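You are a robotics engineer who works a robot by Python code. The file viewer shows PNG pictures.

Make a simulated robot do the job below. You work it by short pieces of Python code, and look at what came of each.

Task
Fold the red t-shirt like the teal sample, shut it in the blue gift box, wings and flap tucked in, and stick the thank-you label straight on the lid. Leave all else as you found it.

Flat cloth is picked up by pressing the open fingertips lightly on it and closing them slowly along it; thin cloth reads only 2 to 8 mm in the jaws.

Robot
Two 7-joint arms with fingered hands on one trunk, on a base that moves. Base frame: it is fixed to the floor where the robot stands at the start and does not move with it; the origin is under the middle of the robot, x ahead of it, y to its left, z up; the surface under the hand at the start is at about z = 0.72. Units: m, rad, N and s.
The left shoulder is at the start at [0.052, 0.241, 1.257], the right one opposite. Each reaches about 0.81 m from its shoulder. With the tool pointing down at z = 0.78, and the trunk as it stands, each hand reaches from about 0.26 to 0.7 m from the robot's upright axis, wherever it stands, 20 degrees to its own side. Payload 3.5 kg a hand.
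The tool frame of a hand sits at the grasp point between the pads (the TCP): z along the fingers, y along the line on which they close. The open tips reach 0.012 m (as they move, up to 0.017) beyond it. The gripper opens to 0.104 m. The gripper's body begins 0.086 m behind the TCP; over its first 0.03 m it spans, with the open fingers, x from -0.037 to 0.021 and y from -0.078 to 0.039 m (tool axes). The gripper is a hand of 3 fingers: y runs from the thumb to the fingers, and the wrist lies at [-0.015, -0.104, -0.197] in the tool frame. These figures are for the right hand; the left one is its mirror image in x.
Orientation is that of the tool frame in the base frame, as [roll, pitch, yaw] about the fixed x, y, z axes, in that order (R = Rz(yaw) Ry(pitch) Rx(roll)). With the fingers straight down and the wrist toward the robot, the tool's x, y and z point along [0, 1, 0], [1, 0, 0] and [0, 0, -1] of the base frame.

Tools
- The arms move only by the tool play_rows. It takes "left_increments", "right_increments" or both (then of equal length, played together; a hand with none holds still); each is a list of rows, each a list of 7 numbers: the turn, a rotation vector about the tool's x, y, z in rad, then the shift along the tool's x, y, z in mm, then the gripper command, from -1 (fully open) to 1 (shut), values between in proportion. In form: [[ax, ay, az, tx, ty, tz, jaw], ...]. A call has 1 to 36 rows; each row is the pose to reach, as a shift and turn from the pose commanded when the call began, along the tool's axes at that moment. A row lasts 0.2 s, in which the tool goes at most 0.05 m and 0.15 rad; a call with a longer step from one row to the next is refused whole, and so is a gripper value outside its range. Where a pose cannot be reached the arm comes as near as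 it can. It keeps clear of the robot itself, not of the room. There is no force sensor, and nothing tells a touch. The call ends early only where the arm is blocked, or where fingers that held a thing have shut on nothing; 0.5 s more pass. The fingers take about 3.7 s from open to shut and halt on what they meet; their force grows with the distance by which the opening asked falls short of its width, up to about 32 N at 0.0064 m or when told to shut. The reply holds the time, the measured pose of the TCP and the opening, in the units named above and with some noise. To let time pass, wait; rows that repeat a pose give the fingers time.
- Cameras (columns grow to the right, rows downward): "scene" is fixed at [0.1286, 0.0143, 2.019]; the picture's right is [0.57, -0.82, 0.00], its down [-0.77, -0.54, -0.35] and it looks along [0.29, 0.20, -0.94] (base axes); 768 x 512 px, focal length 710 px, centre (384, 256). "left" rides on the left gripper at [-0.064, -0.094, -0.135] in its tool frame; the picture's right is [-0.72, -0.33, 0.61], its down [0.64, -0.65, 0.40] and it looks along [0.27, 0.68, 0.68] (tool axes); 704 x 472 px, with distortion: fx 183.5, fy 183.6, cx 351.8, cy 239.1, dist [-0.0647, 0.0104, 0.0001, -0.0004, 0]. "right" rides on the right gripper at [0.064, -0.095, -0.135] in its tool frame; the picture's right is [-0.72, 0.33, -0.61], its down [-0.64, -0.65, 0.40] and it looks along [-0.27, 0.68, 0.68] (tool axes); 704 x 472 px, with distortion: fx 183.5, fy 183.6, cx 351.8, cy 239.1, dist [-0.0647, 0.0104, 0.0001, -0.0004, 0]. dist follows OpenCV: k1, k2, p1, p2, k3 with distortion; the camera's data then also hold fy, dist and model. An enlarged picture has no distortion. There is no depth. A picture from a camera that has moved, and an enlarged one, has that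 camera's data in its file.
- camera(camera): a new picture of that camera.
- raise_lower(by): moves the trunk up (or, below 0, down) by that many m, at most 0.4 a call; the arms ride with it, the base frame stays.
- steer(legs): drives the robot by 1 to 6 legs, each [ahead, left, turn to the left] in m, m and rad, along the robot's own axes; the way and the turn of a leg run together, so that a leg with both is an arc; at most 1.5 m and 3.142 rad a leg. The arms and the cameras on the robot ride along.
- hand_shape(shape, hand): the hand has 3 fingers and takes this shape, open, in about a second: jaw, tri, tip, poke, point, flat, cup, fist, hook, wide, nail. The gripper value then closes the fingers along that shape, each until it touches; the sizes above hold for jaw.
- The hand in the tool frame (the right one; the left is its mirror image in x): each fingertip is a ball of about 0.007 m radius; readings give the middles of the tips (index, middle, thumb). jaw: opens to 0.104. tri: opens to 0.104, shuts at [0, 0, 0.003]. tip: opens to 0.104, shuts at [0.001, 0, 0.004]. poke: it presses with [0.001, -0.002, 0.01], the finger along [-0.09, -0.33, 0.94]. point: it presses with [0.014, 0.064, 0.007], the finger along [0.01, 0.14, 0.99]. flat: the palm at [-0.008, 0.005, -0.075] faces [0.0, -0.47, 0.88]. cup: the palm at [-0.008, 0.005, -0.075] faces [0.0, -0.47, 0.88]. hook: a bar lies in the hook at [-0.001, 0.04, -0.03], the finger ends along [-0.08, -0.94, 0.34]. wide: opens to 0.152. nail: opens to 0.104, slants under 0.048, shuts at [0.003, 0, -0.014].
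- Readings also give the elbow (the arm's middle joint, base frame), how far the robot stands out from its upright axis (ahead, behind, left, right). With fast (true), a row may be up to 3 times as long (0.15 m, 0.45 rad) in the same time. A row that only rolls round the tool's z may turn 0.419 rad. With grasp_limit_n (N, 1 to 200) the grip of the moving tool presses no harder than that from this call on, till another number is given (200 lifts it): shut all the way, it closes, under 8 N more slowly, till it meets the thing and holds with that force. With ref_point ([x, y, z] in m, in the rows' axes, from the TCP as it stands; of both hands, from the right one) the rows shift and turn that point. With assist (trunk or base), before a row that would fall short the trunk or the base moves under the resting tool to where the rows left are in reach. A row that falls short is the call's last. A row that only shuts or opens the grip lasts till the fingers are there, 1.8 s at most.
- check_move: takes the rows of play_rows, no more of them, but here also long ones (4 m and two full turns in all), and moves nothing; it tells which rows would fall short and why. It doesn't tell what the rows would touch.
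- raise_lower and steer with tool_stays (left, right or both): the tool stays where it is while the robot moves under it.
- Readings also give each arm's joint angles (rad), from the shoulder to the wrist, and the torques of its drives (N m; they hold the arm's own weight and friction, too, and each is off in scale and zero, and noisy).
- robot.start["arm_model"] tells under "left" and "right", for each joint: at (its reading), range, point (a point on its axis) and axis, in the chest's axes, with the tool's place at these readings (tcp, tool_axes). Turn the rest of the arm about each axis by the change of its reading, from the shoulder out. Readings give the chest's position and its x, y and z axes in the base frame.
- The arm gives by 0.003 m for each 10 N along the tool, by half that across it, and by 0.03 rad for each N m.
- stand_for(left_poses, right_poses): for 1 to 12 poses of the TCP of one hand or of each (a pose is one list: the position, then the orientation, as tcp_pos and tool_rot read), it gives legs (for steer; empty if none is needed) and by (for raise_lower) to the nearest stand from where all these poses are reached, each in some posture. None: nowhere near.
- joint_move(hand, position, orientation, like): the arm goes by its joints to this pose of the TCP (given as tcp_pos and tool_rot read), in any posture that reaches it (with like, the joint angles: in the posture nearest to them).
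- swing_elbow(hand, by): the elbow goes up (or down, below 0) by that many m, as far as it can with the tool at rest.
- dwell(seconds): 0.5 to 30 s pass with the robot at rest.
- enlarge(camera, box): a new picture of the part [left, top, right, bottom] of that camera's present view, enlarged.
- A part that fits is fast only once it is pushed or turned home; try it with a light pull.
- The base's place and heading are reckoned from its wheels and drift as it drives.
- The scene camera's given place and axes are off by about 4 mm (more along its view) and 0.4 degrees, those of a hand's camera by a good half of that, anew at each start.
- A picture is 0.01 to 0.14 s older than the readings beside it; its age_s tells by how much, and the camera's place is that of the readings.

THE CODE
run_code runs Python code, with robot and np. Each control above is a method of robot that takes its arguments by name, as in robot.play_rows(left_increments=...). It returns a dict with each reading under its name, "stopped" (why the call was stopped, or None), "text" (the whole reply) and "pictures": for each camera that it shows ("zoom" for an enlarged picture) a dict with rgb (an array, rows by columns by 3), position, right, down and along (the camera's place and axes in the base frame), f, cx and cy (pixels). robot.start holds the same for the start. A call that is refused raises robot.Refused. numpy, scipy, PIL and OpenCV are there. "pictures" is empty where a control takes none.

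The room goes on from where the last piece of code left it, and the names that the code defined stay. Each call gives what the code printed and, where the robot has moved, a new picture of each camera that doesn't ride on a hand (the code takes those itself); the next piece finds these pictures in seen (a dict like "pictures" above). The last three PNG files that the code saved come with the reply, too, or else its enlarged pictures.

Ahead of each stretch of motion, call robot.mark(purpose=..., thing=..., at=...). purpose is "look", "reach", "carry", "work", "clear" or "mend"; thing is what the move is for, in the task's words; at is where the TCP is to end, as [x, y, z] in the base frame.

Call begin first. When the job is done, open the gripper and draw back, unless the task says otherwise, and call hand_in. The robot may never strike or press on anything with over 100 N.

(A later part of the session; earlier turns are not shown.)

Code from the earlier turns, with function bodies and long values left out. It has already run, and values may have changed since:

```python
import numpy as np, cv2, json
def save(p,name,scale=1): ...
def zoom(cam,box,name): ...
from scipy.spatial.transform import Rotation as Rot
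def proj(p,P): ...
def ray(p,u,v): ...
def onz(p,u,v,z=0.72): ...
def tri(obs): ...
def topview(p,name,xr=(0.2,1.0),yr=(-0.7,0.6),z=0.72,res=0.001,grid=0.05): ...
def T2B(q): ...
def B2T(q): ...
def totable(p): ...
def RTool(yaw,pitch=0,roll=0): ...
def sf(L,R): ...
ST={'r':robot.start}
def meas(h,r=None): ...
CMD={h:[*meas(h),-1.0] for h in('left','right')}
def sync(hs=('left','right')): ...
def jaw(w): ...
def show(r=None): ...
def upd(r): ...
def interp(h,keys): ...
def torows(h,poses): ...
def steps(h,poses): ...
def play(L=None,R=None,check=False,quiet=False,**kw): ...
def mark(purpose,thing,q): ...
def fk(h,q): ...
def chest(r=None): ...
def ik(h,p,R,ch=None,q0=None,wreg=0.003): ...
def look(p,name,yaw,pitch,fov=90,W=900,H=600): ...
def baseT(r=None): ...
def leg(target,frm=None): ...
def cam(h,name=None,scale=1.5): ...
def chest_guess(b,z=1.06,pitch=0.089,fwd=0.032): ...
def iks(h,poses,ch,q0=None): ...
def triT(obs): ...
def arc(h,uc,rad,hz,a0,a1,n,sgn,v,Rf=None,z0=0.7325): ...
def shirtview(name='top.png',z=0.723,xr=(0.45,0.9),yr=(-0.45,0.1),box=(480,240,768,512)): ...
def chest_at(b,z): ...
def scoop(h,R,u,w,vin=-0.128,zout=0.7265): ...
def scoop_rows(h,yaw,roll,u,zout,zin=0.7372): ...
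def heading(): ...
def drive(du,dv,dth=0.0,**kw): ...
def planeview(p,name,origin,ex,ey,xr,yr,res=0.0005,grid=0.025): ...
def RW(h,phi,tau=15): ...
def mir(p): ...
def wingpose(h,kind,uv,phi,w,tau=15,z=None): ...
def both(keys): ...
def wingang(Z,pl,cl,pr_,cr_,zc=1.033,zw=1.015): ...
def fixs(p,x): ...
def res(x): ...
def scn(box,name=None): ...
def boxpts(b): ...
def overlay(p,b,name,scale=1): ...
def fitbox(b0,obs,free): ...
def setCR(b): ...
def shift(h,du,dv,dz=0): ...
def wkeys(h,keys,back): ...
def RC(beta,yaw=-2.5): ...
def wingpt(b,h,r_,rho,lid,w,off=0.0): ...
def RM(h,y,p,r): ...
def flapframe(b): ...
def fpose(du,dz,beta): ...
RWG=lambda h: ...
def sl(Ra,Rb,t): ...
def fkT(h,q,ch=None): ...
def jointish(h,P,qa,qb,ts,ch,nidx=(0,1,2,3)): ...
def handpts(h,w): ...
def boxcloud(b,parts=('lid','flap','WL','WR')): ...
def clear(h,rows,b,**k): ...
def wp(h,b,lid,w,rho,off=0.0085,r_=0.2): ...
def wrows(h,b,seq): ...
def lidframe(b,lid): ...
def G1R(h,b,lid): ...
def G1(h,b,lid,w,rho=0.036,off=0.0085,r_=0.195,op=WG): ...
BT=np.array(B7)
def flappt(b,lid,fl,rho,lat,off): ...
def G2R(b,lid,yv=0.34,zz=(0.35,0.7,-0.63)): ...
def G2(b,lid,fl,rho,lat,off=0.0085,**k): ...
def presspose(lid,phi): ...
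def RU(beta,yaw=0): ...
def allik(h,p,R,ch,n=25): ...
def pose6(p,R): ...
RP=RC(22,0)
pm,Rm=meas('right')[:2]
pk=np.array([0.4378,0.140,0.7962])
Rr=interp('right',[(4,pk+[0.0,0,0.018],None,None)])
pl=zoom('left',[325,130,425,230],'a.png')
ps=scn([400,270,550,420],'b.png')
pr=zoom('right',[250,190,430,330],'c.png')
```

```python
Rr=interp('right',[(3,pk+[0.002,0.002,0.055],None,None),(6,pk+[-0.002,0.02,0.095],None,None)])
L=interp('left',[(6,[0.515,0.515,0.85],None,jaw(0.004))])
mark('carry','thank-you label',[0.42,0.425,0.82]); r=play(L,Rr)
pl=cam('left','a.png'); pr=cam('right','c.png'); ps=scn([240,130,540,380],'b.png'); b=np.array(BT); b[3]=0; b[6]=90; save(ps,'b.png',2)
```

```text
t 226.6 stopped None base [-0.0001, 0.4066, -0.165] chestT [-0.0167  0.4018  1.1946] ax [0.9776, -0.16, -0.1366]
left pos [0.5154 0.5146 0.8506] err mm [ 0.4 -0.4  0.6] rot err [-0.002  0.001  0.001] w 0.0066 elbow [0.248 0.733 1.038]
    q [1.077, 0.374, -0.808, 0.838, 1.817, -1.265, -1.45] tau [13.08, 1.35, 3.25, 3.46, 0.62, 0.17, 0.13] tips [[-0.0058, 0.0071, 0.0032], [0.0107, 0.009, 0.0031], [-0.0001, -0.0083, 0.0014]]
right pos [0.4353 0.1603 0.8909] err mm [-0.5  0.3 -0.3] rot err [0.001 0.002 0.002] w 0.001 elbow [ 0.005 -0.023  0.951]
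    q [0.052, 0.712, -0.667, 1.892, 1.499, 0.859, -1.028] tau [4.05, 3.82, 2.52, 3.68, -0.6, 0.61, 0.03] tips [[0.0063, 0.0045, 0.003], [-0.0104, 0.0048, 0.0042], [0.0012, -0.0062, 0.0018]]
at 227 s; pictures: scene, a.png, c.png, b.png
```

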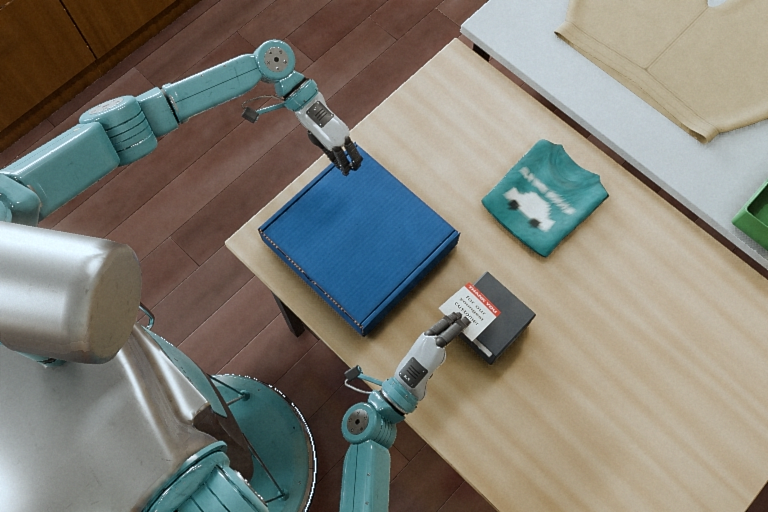

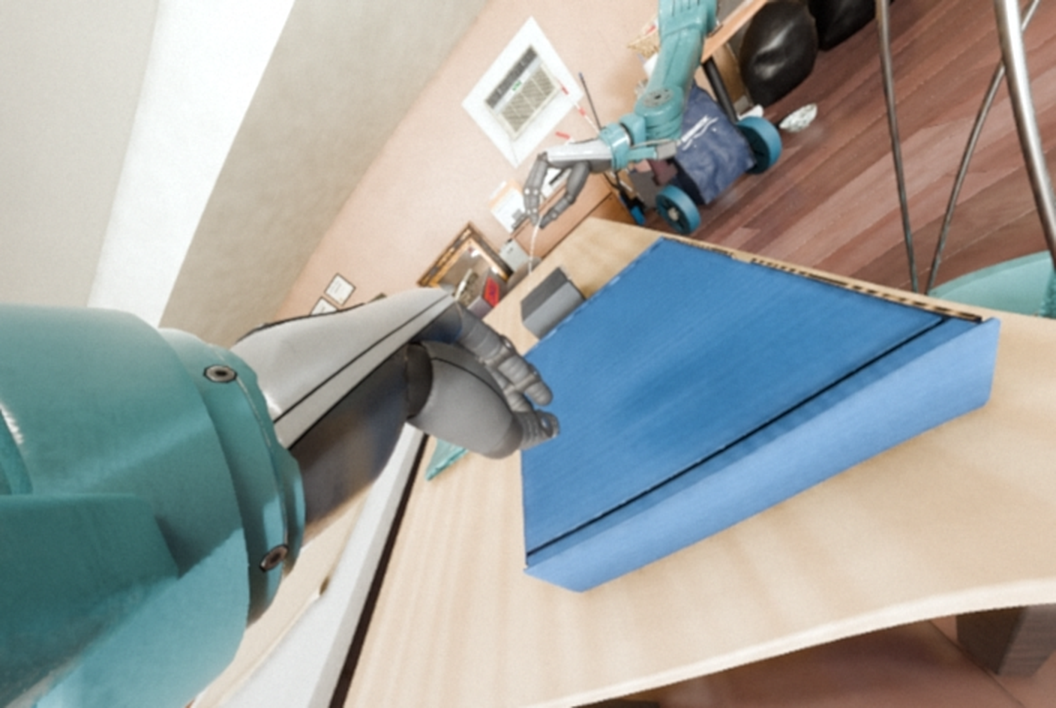

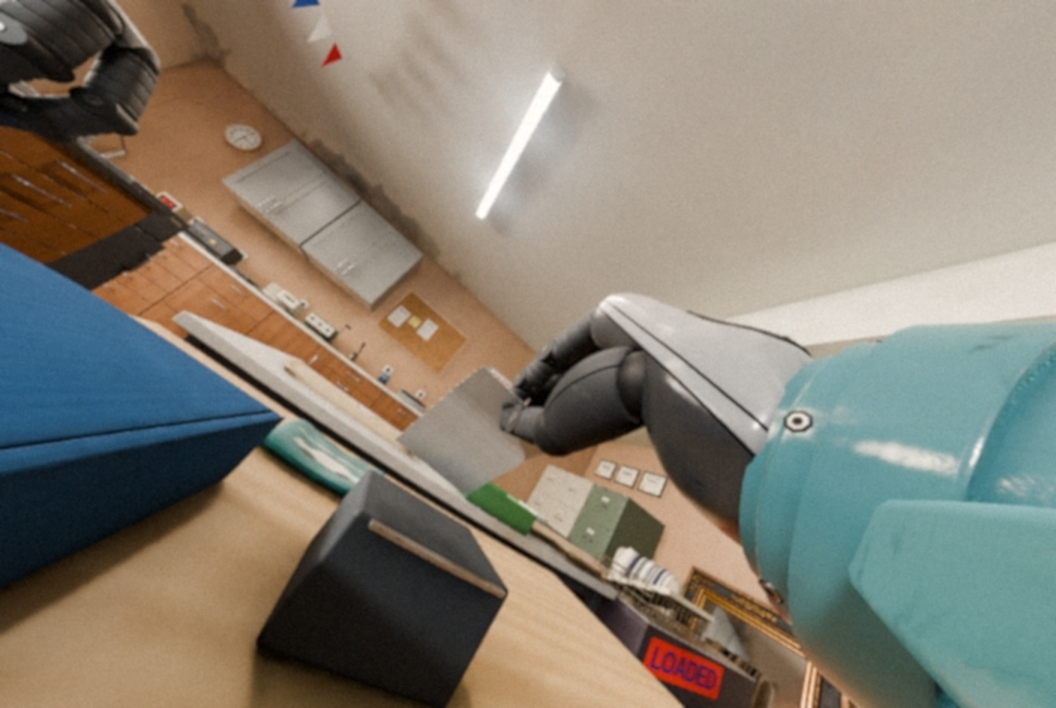

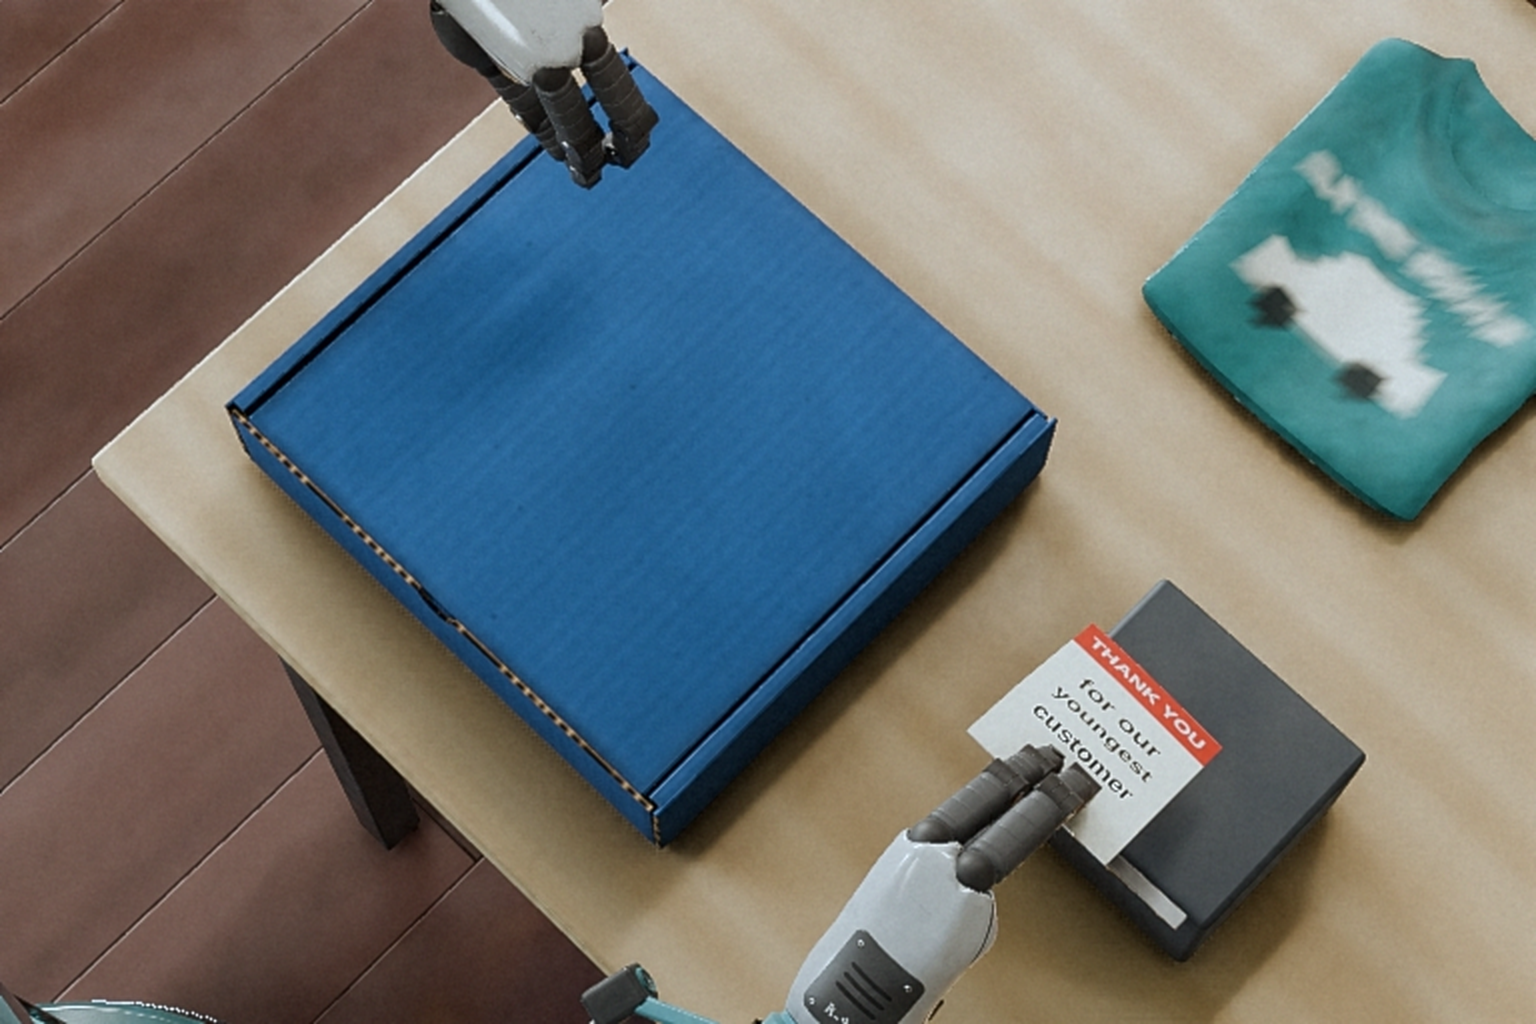

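```python
for nm,(u,v) in dict(FLt=(227,406),FRt=(657,810),BRt=(1057,420),BLt=(626,48),lidFL=(252,416),lidFR=(648,797),lidBR=(1033,409),lidBL=(641,64)).items():
    print(nm,np.round(B2T(onz(ps,u/2,v/2,0.786)),4))
Bs=fitbox(b,[(ps,'FLt',(113.5,203)),(ps,'FRt',(328.5,405)),(ps,'BRt',(528.5,210)),(ps,'BLt',(313,24)),(ps,'FRb',(330,424))],[0,1,2])
pr=zoom('right',[250,230,400,340],'a.png'); save(pr,'a.png',1.5); ps2=scn([425,270,515,350],'b.png'); pl=zoom('left',[320,100,410,200],'c.png')
```

```text
FLt [0.3325 0.5614 0.786 ]
FRt [0.3353 0.2852 0.786 ]
BRt [0.5943 0.2841 0.786 ]
BLt [0.5929 0.5631 0.786 ]
lidFL [0.3372 0.5495 0.786 ]
lidFR [0.3367 0.2922 0.786 ]
lidBR [0.5907 0.2957 0.786 ]
lidBL [0.5918 0.5517 0.786 ]
box [ 0.5926  0.4248  0.227   0.     86.     86.     90.    ] res mm [-1.  -1.5  0.3  2.1  0.3 -0.9  0.  -1.5  0.5  1.5]
at 227 s; pictures: a.png, b.png, c.png
```

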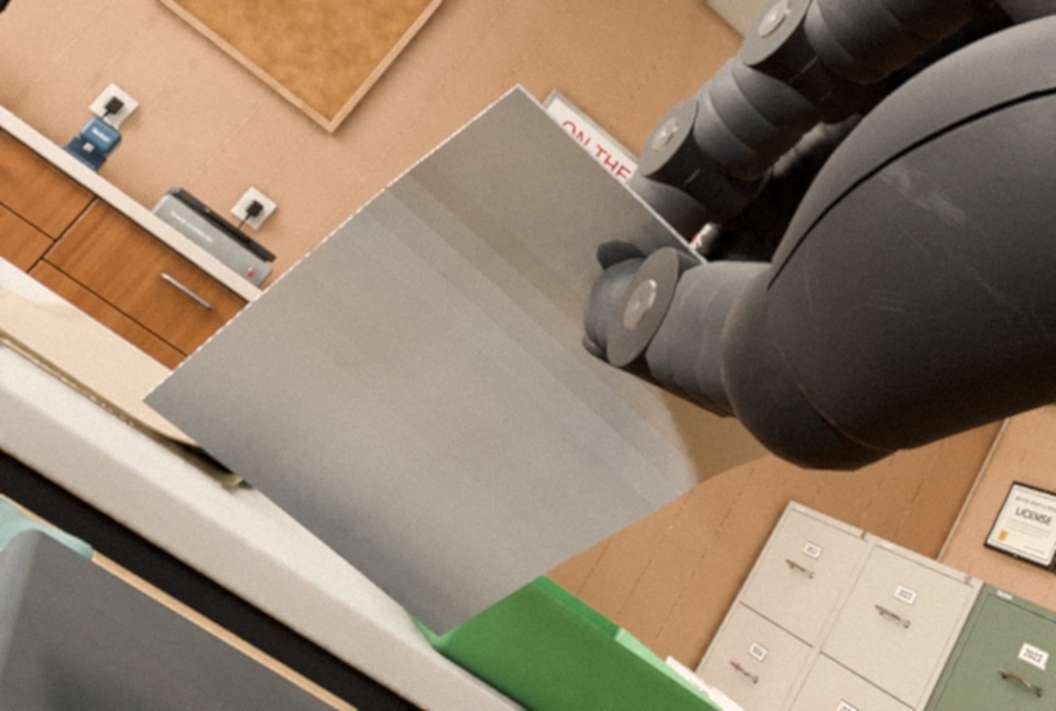

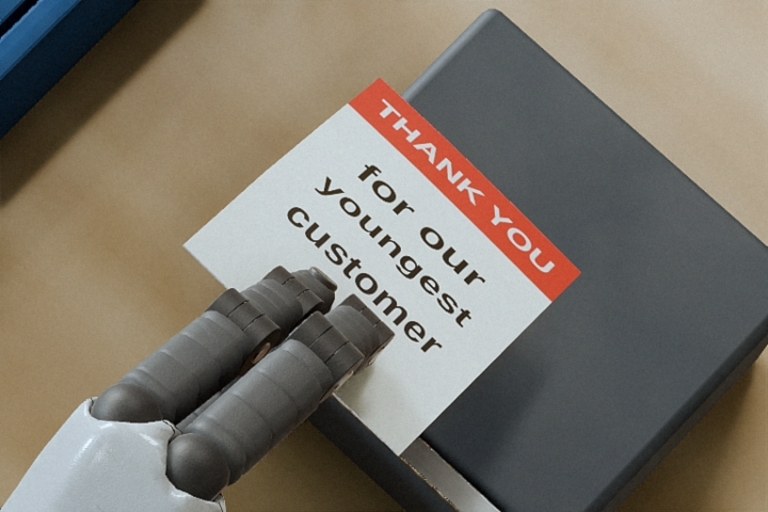

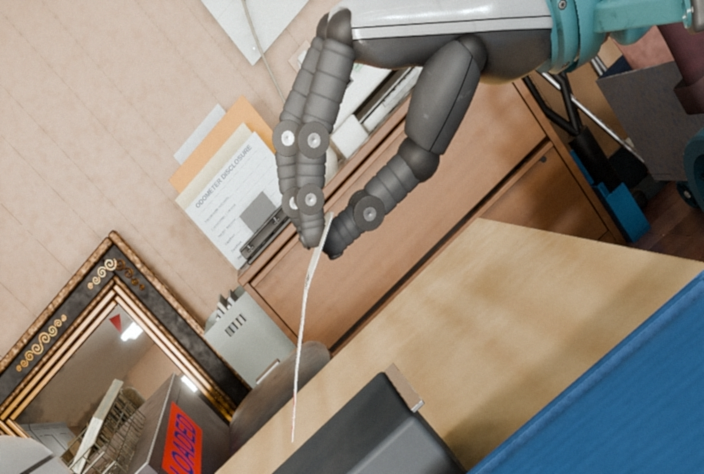

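```python
A=triT([(ps2,183,245),(pr,519/1.5,84/1.5)]); Bf=triT([(ps2,380,78),(pr,143/1.5,400/1.5)]); Cf=triT([(ps2,581,272),(pr,440/1.5,636/1.5)])
print('frontL',A); print('farL',Bf); print('farR',Cf)
print('frontR',B2T(onz(ps2,400,456,A[0][2]-0.001)))
d=Bf[0]-Cf[0]; print('far edge',d,np.linalg.norm(d),'yaw',np.degrees(np.arctan2(-d[0],d[1])),'roll',np.degrees(np.arctan2(d[2],d[1])))
d=Bf[0]-A[0]; print('side',d,np.linalg.norm(d),'droop',np.degrees(np.arctan2(-d[2],d[0])),'yaw',np.degrees(np.arctan2(d[1],d[0])))
print(meas('right')[0])
```

```text
frontL (array([0.4267, 0.1972, 0.8972]), [[-0.7, -0.8], [1.0, 1.1]])
farL (array([0.5181, 0.2008, 0.8301]), [[-1.1, -1.3], [1.2, 1.3]])
farR (array([0.5172, 0.1252, 0.8237]), [[-0.9, -2.3], [1.5, 1.8]])
frontR [0.4246 0.1201 0.8962]
far edge [0.0009 0.0756 0.0063] 0.07585051561927994 yaw -0.6614858944987235 roll 4.788997741248625
side [ 0.0914  0.0037 -0.0671] 0.11339726180591118 droop 36.28396012222089 yaw 2.2988263091830743
[0.4353 0.1603 0.8909]
at 227 s; pictures: none, as the robot has not moved
```

```python
Wd=np.array([0.016,0.997,0.075]); Wd/=np.linalg.norm(Wd); Yb=np.array([-0.003,1,0]); ax=np.cross(Wd,Yb)
RL=Rot.from_rotvec(ax).as_matrix()@RP; print(np.degrees(ax))
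p0,R0,_=CMD['right']
ph=np.array([0.438,0.4245,0.868])
Rr=interp('right',[(3,[0.436,0.215,0.893],sl(R0,RL,0.3),None),(8,[0.438,0.385,0.886],RL,None),(12,ph,RL,None)])
RPL=RTool(-90,2,15); print(np.round(RPL,2))
L=interp('left',[(10,[0.51,0.51,0.848],RPL,jaw(0.036))])
c=play(L+[L[-1]]*2+[(np.array([0.505,0.423,0.83]),RPL,jaw(0.036)),(np.array([0.505,0.423,0.795]),RPL,jaw(0.036))]*1+[(np.array([0.505,0.423,0.795]),RPL,jaw(0.036))],Rr+[(np.array([0.421,0.4245,0.813]),RL,1.0)]*2+[(np.array([0.37,0.4245,0.813]),RL,1.0)],check=True)
```

```text
[-4.2974 -0.0129  1.0882]
[[ 0.97  0.    0.26]
 [ 0.01 -1.   -0.03]
 [ 0.26  0.03 -0.97]]
left max step [0.089 0.041] rows 15
right max step [0.058 0.011] rows 15
every row is in reach
left fingertips at the last pose, as now bent (base frame): [[0.56, 0.332, 0.791], [0.576, 0.327, 0.796], [0.568, 0.345, 0.793]]
right fingertips at the last pose, as now bent (base frame): [[0.438, 0.365, 0.816], [0.437, 0.348, 0.817], [0.433, 0.36, 0.807]]
at 227 s; pictures: scene
```

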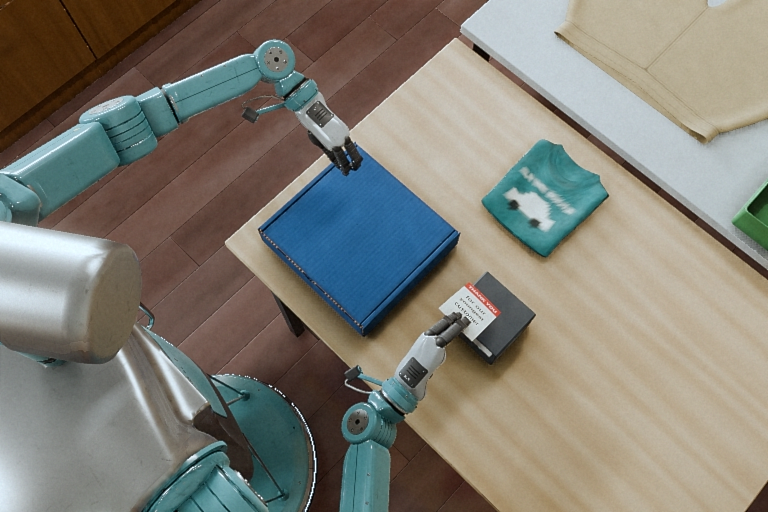

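```python
r=play(L,Rr)
pr=zoom('right',[250,230,400,340],'a.png'); save(pr,'a.png',1.5); ps2=scn([320,190,410,275],'b.png'); save(ps2,'b.png',1.5); pl=cam('left','c.png')
```

```text
t 229.5 stopped None base [-0.0001, 0.4066, -0.165] chestT [-0.0166  0.4018  1.1942] ax [0.9776, -0.16, -0.137]
left pos [0.51   0.5104 0.8486] err mm [-0.   0.4  0.6] rot err [-0.002 -0.003 -0.004] w 0.0362 elbow [0.234 0.765 1.037]
    q [1.059, 0.499, -0.977, 1.312, 1.433, -1.063, -1.134] tau [12.51, 0.36, 4.75, 2.62, 0.38, 0.47, 0.06] tips [[-0.0056, 0.0249, 0.0041], [0.0114, 0.0252, 0.0042], [0.0005, -0.0251, 0.0032]]
right pos [0.4375 0.4242 0.868 ] err mm [-0.5 -0.3  0. ] rot err [ 0.002 -0.002  0.002] w 0.001 elbow [0.055 0.18  0.894]
    q [0.257, 0.017, -0.972, 1.452, 1.316, 0.97, -1.381] tau [5.22, -5.18, 0.36, 4.4, -0.67, 0.33, 0.03] tips [[0.0063, 0.0045, 0.003], [-0.0104, 0.0048, 0.0042], [0.0012, -0.0062, 0.0018]]
at 229 s; pictures: scene, a.png, b.png, c.png
```

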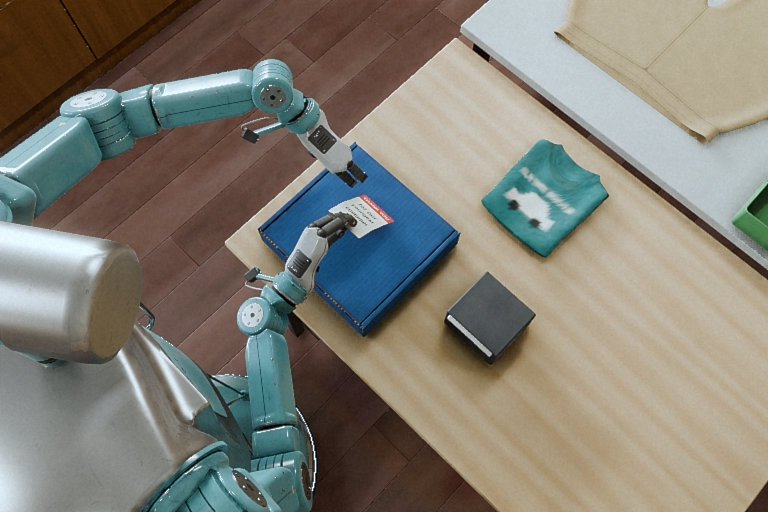

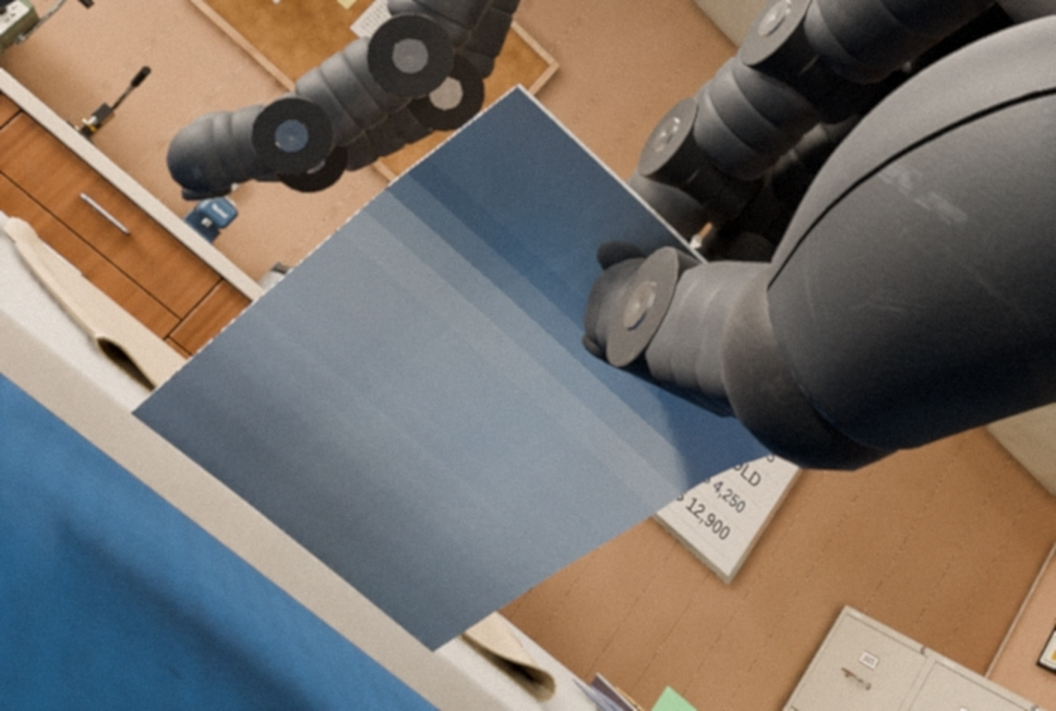

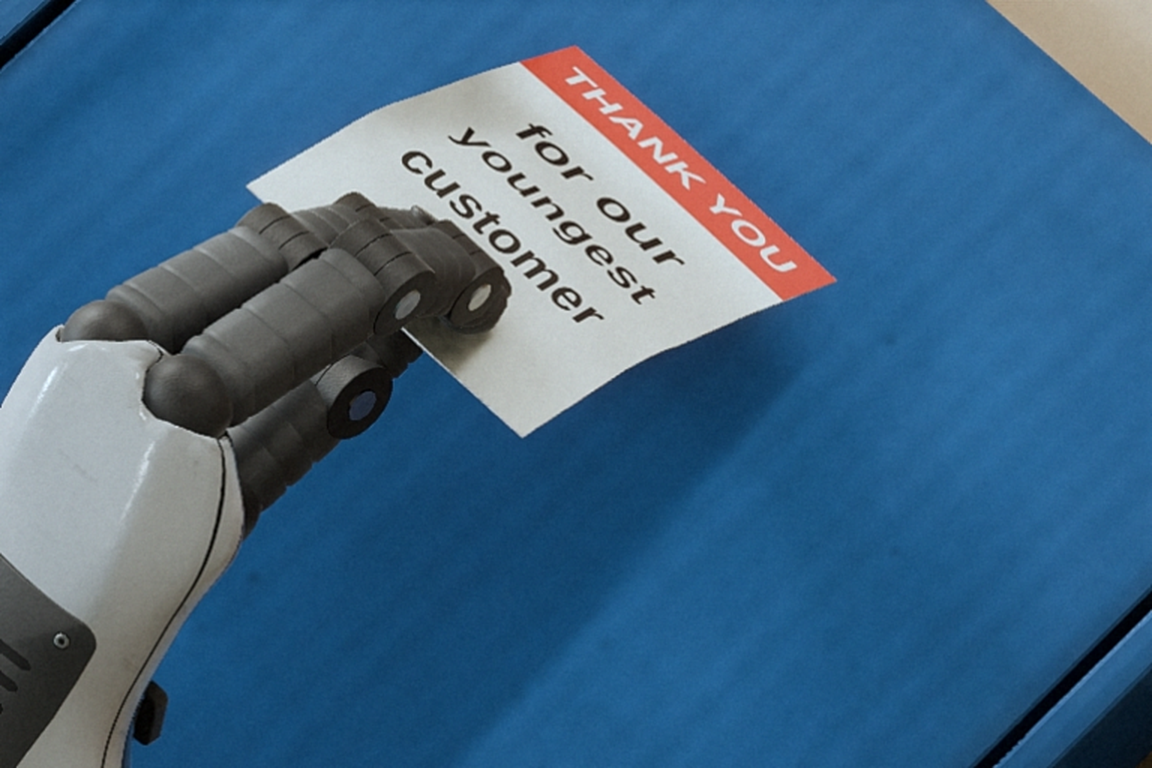

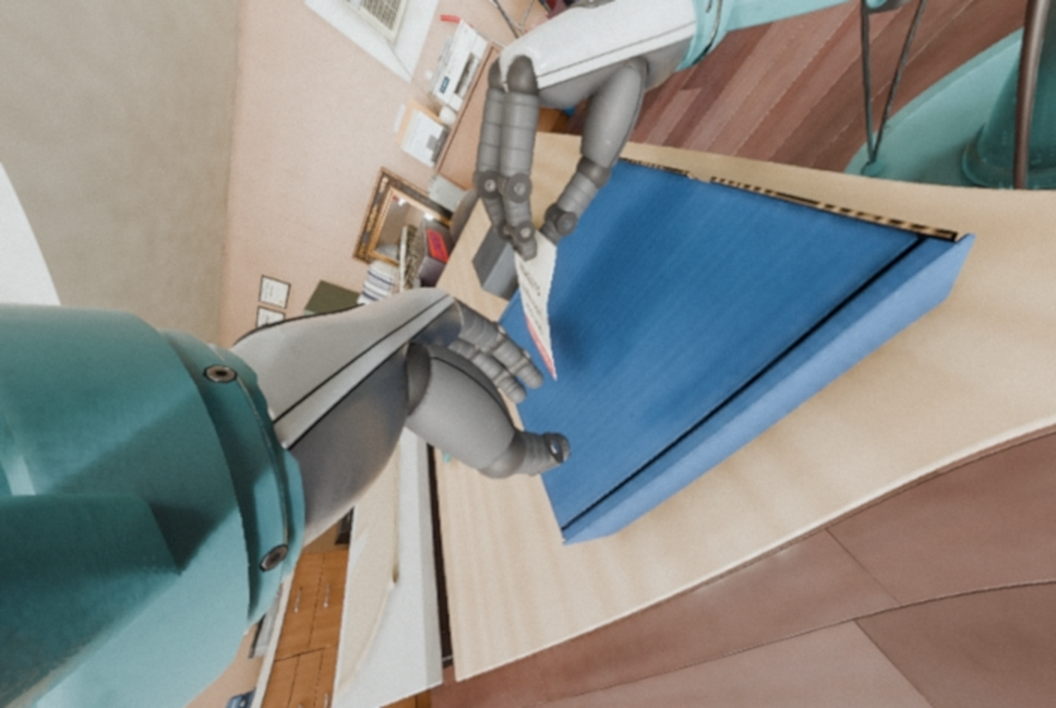

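```python
s=1/1.5
A=triT([(ps2,246*s,186*s),(pr,520*s,85*s)]); Bf=triT([(ps2,577*s,46*s),(pr,132*s,412*s)]); Cf=triT([(ps2,837*s,280*s),(pr,433*s,651*s)])
print('frontL',A); print('farL',Bf); print('farR',Cf)
for dz in(-0.002,0,0.002): 
    FRq=B2T(onz(ps2,522*s,437*s,A[0][2]+dz)); d=A[0]-FRq; print('frontR',FRq,np.linalg.norm(d),np.degrees(np.arctan2(-d[0],d[1])))
d=Bf[0]-Cf[0]; print('far edge',d,np.linalg.norm(d),'yaw',np.degrees(np.arctan2(-d[0],d[1])),'roll',np.degrees(np.arctan2(d[2],d[1])))
d=Bf[0]-A[0]; print('side',d,np.linalg.norm(d),'droop',np.degrees(np.arctan2(-d[2],d[0])),'yaw',np.degrees(np.arctan2(d[1],d[0])))
a,c=B2T(onz(ps2,987*s,0,0.786)),B2T(onz(ps2,1152*s,146*s,0.786)); print('box back edge',a,c,np.degrees(np.arctan2(-(a-c)[0],(a-c)[1])))
a,c=B2T(onz(ps2,1152*s,590*s,0.786)),B2T(onz(ps2,975*s,768*s,0.786)); print('lid right edge',a,c,np.degrees(np.arctan2((a-c)[1],(a-c)[0])))
```

```text
frontL (array([0.4293, 0.4617, 0.8716]), [[0.7, 0.9], [-0.5, -1.2]])
farL (array([0.5189, 0.4618, 0.8015]), [[-0.0, -0.0], [0.2, 0.2]])
farR (array([0.5188, 0.3859, 0.8009]), [[-0.0, -0.1], [0.2, 0.3]])
frontR [0.4302 0.3865 0.8696] 0.07525891695823274 0.6817326751836236
frontR [0.4296 0.3859 0.8716] 0.07584297729159105 0.274192615927057
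frontR [0.4291 0.3853 0.8736] 0.07648354689180308 -0.12681743416793356
far edge [0.0001 0.0759 0.0006] 0.07590268337697233 yaw -0.04040017363348996 roll 0.4174599876762429
side [ 0.0896  0.0001 -0.0701] 0.11381326386829035 droop 38.047786321153914 yaw 0.07549847831298549
box back edge [0.5927 0.4125 0.786 ] [0.5923 0.3641 0.786 ] -0.4211411030052033
lid right edge [0.519  0.2957 0.786 ] [0.4655 0.295  0.786 ] 0.734770604016136
at 229 s; pictures: none, as the robot has not moved
```

```python
def layp(h,du): return (np.array([0.5205-du-0.003,0.4238,0.787+h+0.0013]),RL,1.0)
Rr=[layp(*x) for x in((0.074,0.079),(0.066,0.0785),(0.058,0.083),(0.049,0.088),(0.040,0.0925),(0.032,0.0952),(0.027,0.0964),(0.0255,0.0968))]
r=play(None,Rr)
pr=zoom('right',[250,200,420,340],'a.png'); save(pr,'a.png',1.5); ps2=scn([315,185,415,280],'b.png'); save(ps2,'b.png',1.5); pl=zoom('left',[320,110,480,290],'c.png'); save(pl,'c.png',1.5)
```

```text
t 231.3 stopped None base [-0.0001, 0.4066, -0.165] chestT [-0.0166  0.4019  1.1941] ax [0.9776, -0.16, -0.137]
left pos [0.51   0.5104 0.8485] err mm [-0.   0.4  0.5] rot err [-0.002 -0.003 -0.004] w 0.0362 elbow [0.234 0.765 1.037]
    q [1.059, 0.499, -0.977, 1.312, 1.433, -1.063, -1.134] tau [12.41, 0.99, 4.61, 2.71, 0.37, 0.46, 0.08] tips [[-0.0056, 0.0249, 0.0041], [0.0114, 0.0252, 0.0042], [0.0005, -0.0251, 0.0032]]
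right pos [0.4201 0.4239 0.814 ] err mm [-0.6  0.1  0.2] rot err [ 0.002 -0.002  0.002] w 0.001 elbow [0.053 0.187 0.894]
    q [0.255, -0.003, -1.025, 1.239, 1.211, 1.08, -1.18] tau [3.97, -5.25, 0.11, 4.25, -0.72, 0.5, -0.01] tips [[0.0063, 0.0045, 0.003], [-0.0104, 0.0048, 0.0042], [0.0012, -0.0062, 0.0018]]
at 231 s; pictures: scene, a.png, b.png, c.png
```

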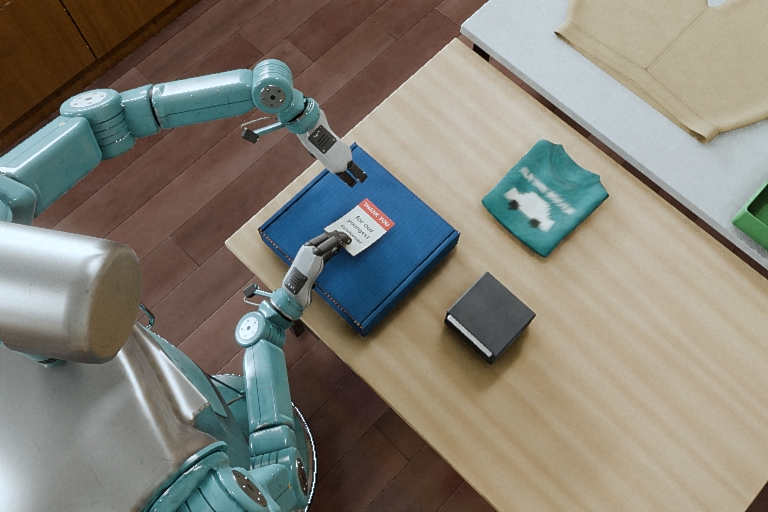

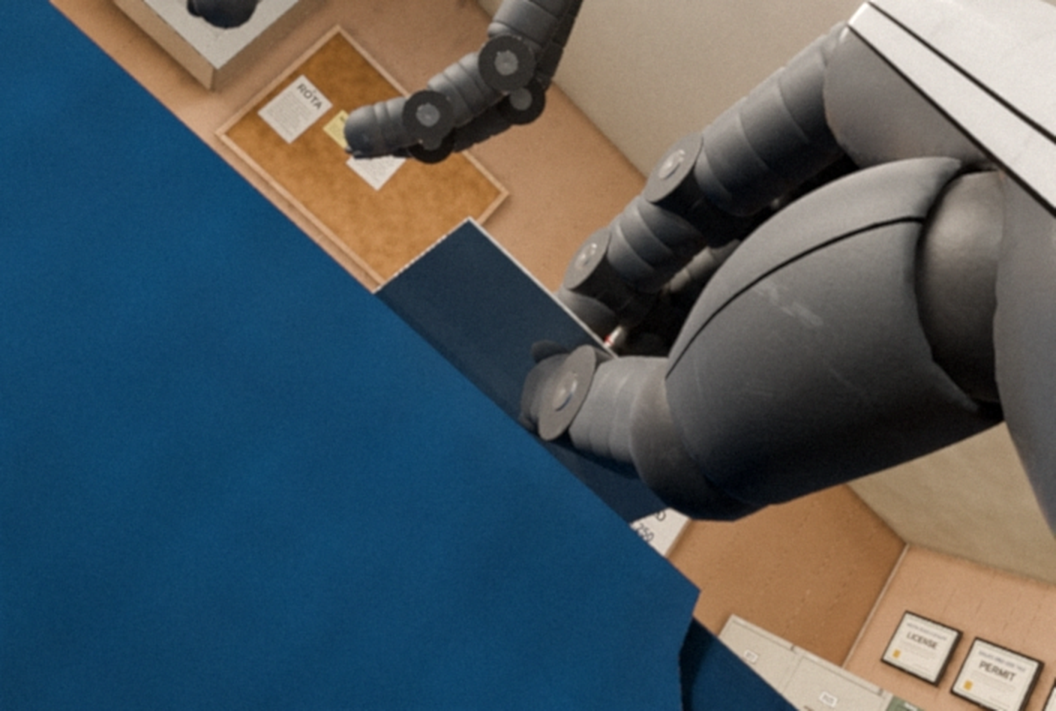

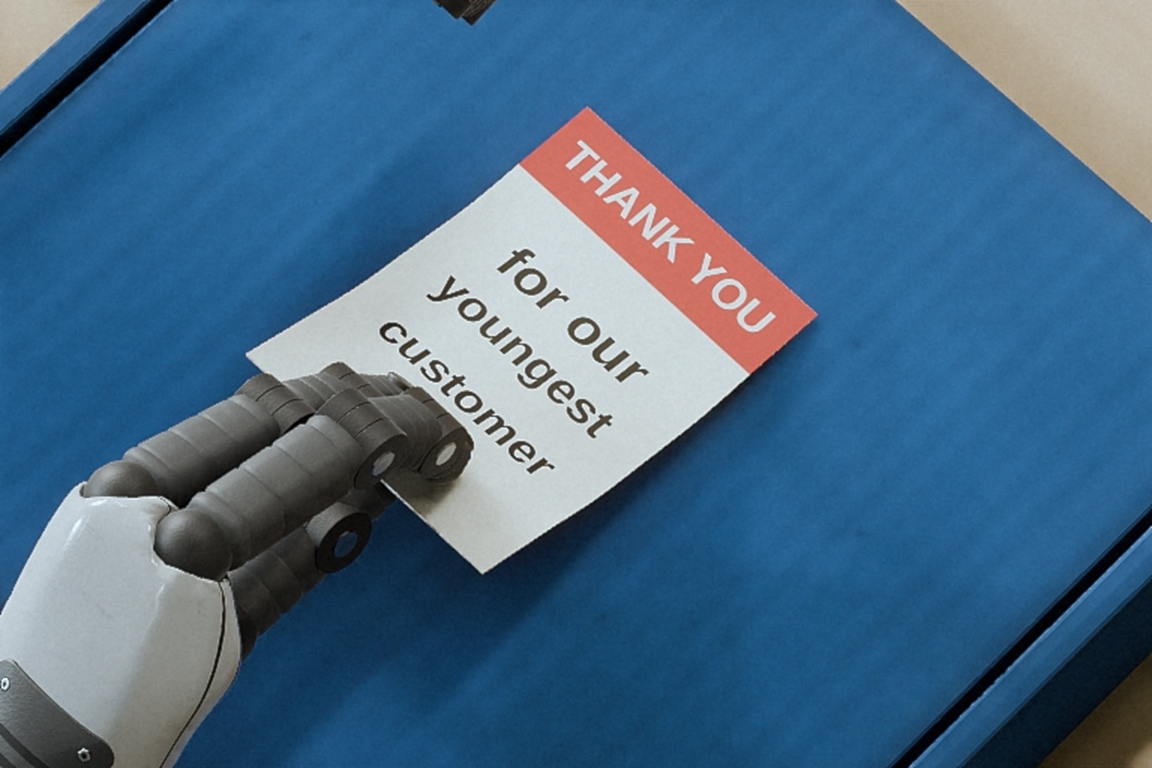

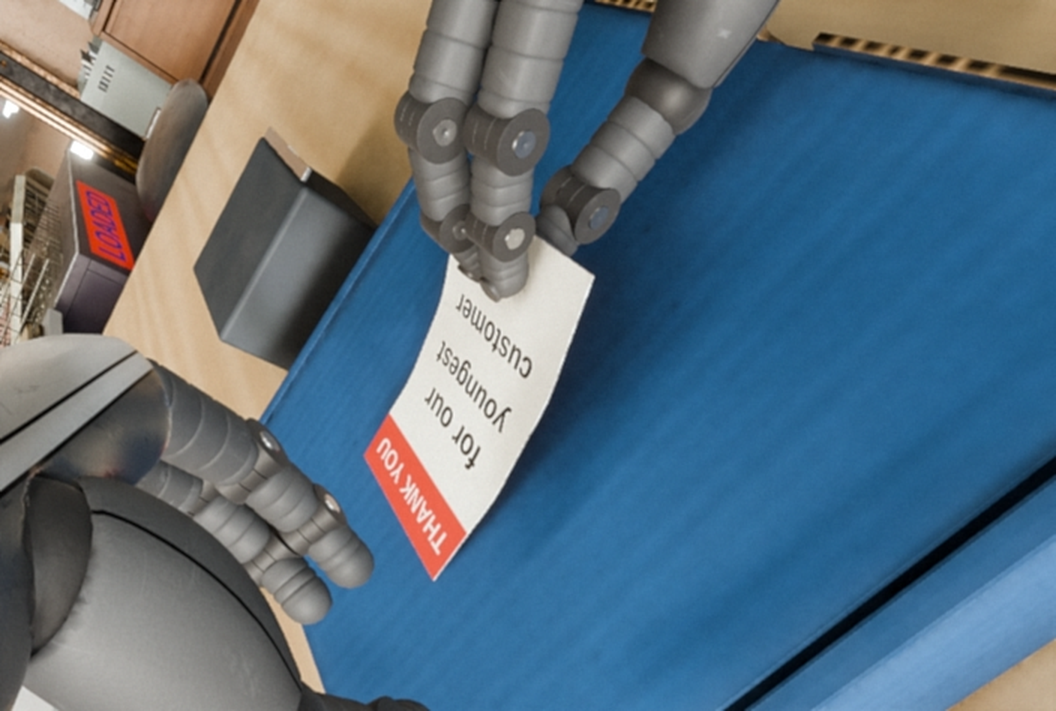

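```python
a,c=B2T(onz(ps2,587*s,107*s,0.7875)),B2T(onz(ps2,818*s,315*s,0.7875)); print('far edge',a,c,np.linalg.norm(a-c),np.degrees(np.arctan2(-(a-c)[0],(a-c)[1])))
t0=np.array(ST['r']['left_torques']) if 'left_torques' in ST['r'] else None
L=interp('left',[(3,[0.509,0.455,0.832],None,None),(6,[0.508,0.4235,0.808],None,None),(8,[0.508,0.4235,0.7975],None,None),(10,[0.508,0.4235,0.7935],None,None)])
mark('work','press the thank-you label onto the lid',L[-1][0]); r=play(L,None)
ps2=scn([315,185,415,280],'b.png'); save(ps2,'b.png',1.5); pl=zoom('left',[290,150,470,340],'c.png'); save(pl,'c.png',1.5)
```

```text
far edge [0.5204 0.4603 0.7875] [0.5201 0.3841 0.7875] 0.07622021822243259 -0.18032167384533748
t 233.5 stopped None base [-0.0001, 0.4066, -0.165] chestT [-0.0173  0.4019  1.1944] ax [0.9777, -0.1599, -0.1362]
left pos [0.5082 0.4227 0.7988] err mm [ 0.2 -0.8  5.3] rot err [0.003 0.005 0.004] w 0.037 elbow [0.247 0.697 1.02 ]
    q [1.047, 0.269, -1.073, 1.126, 1.319, -0.929, -1.107] tau [8.89, -0.17, 2.28, 0.76, -0.22, 0.4, -0.08] tips [[-0.0056, 0.0249, 0.0041], [0.0114, 0.0252, 0.0042], [0.0005, -0.0251, 0.0032]]
right pos [0.4202 0.4239 0.814 ] err mm [-0.5  0.1  0.2] rot err [ 0.002 -0.002  0.001] w 0.0013 elbow [0.054 0.187 0.894]
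    q [0.257, -0.003, -1.023, 1.236, 1.211, 1.08, -1.18] tau [4.22, -5.66, -0.2, 4.3, -0.77, 0.64, -0.02] tips [[0.0063, 0.0045, 0.003], [-0.0104, 0.0038, 0.0034], [0.0012, -0.0062, 0.0018]]
at 234 s; pictures: scene, b.png, c.png
```

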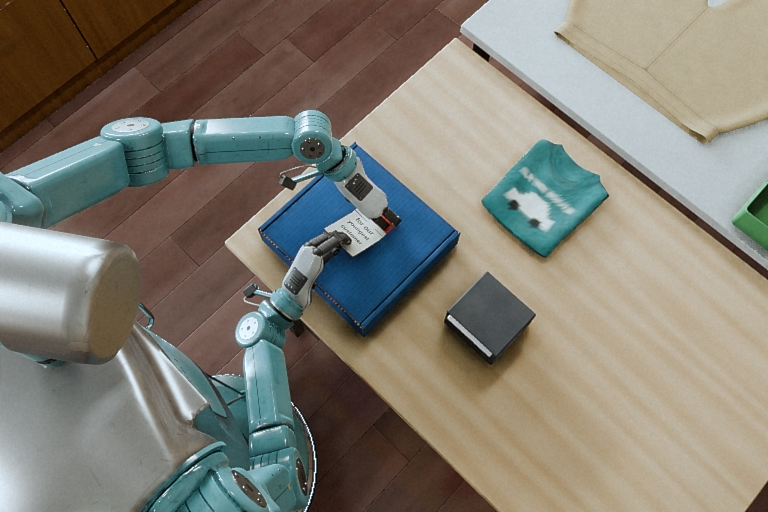

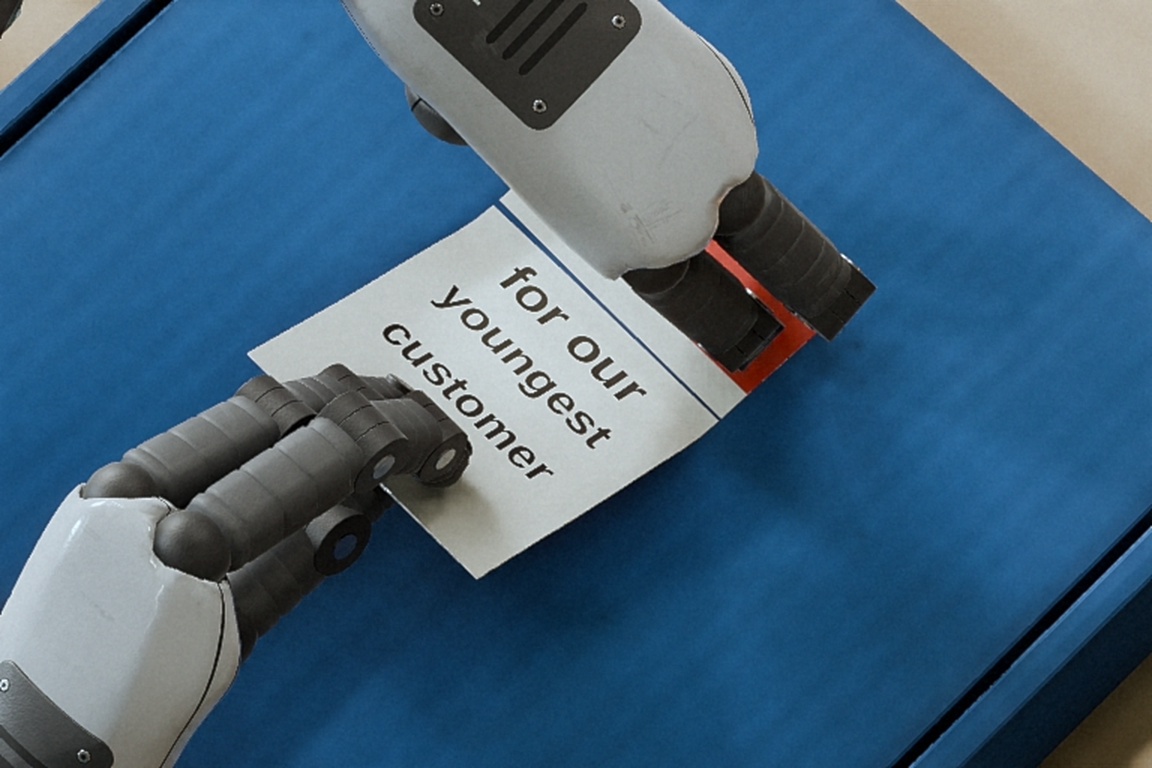

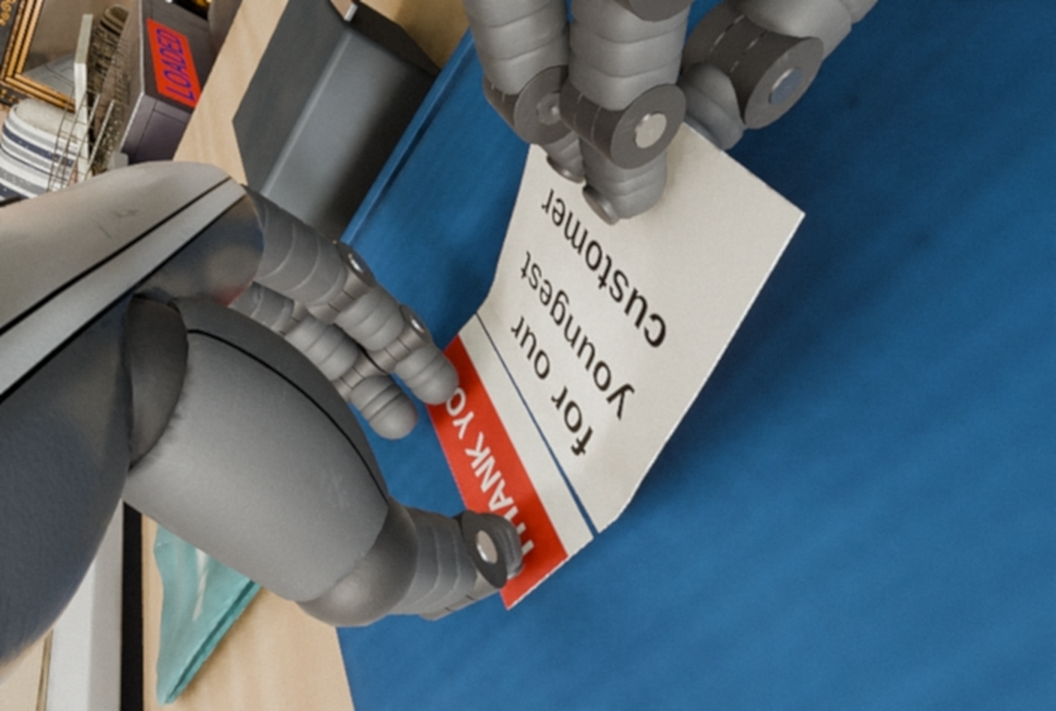

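```python
p0,R0,_=CMD['right']
Rr=[(p0+[0,0,0.001],R0,jaw(0.014)),(p0+[0,0,0.003],R0,jaw(0.014)),(p0+[-0.002,0,0.004],R0,jaw(0.014))]
Rr+=[(p0+np.array(d),R0,jaw(w)) for d,w in(([-0.010,0,0.005],0.014),([-0.022,0,0.006],0.014),([-0.036,-0.003,0.010],0.016),([-0.048,-0.012,0.020],0.02),([-0.055,-0.028,0.032],0.024),([-0.058,-0.04,0.038],0.026))]
c=play(None,Rr,check=True)
if 'every row is in reach' in c['text']:
    mark('clear','thank-you label',Rr[-1][0]); r=play(None,Rr,grasp_limit_n=200)
    ps2=scn([315,185,415,280],'b.png'); save(ps2,'b.png',1.5); pl=zoom('left',[290,150,470,340],'c.png'); save(pl,'c.png',1.5); pr=zoom('right',[220,200,420,360],'a.png')
```

```text
right max step [0.021 0.   ] rows 9
every row is in reach
right fingertips at the last pose, as now bent (base frame): [[0.425, 0.326, 0.855], [0.422, 0.309, 0.855], [0.419, 0.321, 0.845]]
t 236.8 stopped None base [-0.0001, 0.4066, -0.165] chestT [-0.0173  0.4017  1.1945] ax [0.9777, -0.16, -0.1361]
left pos [0.5074 0.4216 0.7978] err mm [-0.6 -1.9  4.3] rot err [0.003 0.005 0.004] w 0.0371 elbow [0.247 0.696 1.019]
    q [1.045, 0.265, -1.075, 1.124, 1.319, -0.927, -1.105] tau [10.24, 0.76, 2.81, 0.87, -0.4, 0.34, -0.09] tips [[-0.0056, 0.0249, 0.0041], [0.0114, 0.0252, 0.0042], [-0.0006, -0.0245, 0.0027]]
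right pos [0.3617 0.3835 0.852 ] err mm [-1.  -0.3  0.2] rot err [ 0.003 -0.002  0.001] w 0.0302 elbow [-0.002  0.129  0.89 ]
    q [0.073, 0.187, -1.026, 1.651, 1.244, 1.051, -1.36] tau [2.42, -3.73, -0.01, 4.2, -0.77, 0.43, 0.0] tips [[0.0063, 0.0199, 0.0041], [-0.0107, 0.0195, 0.0038], [0.0003, -0.024, 0.0031]]
at 237 s; pictures: scene, b.png, c.png, a.png
```

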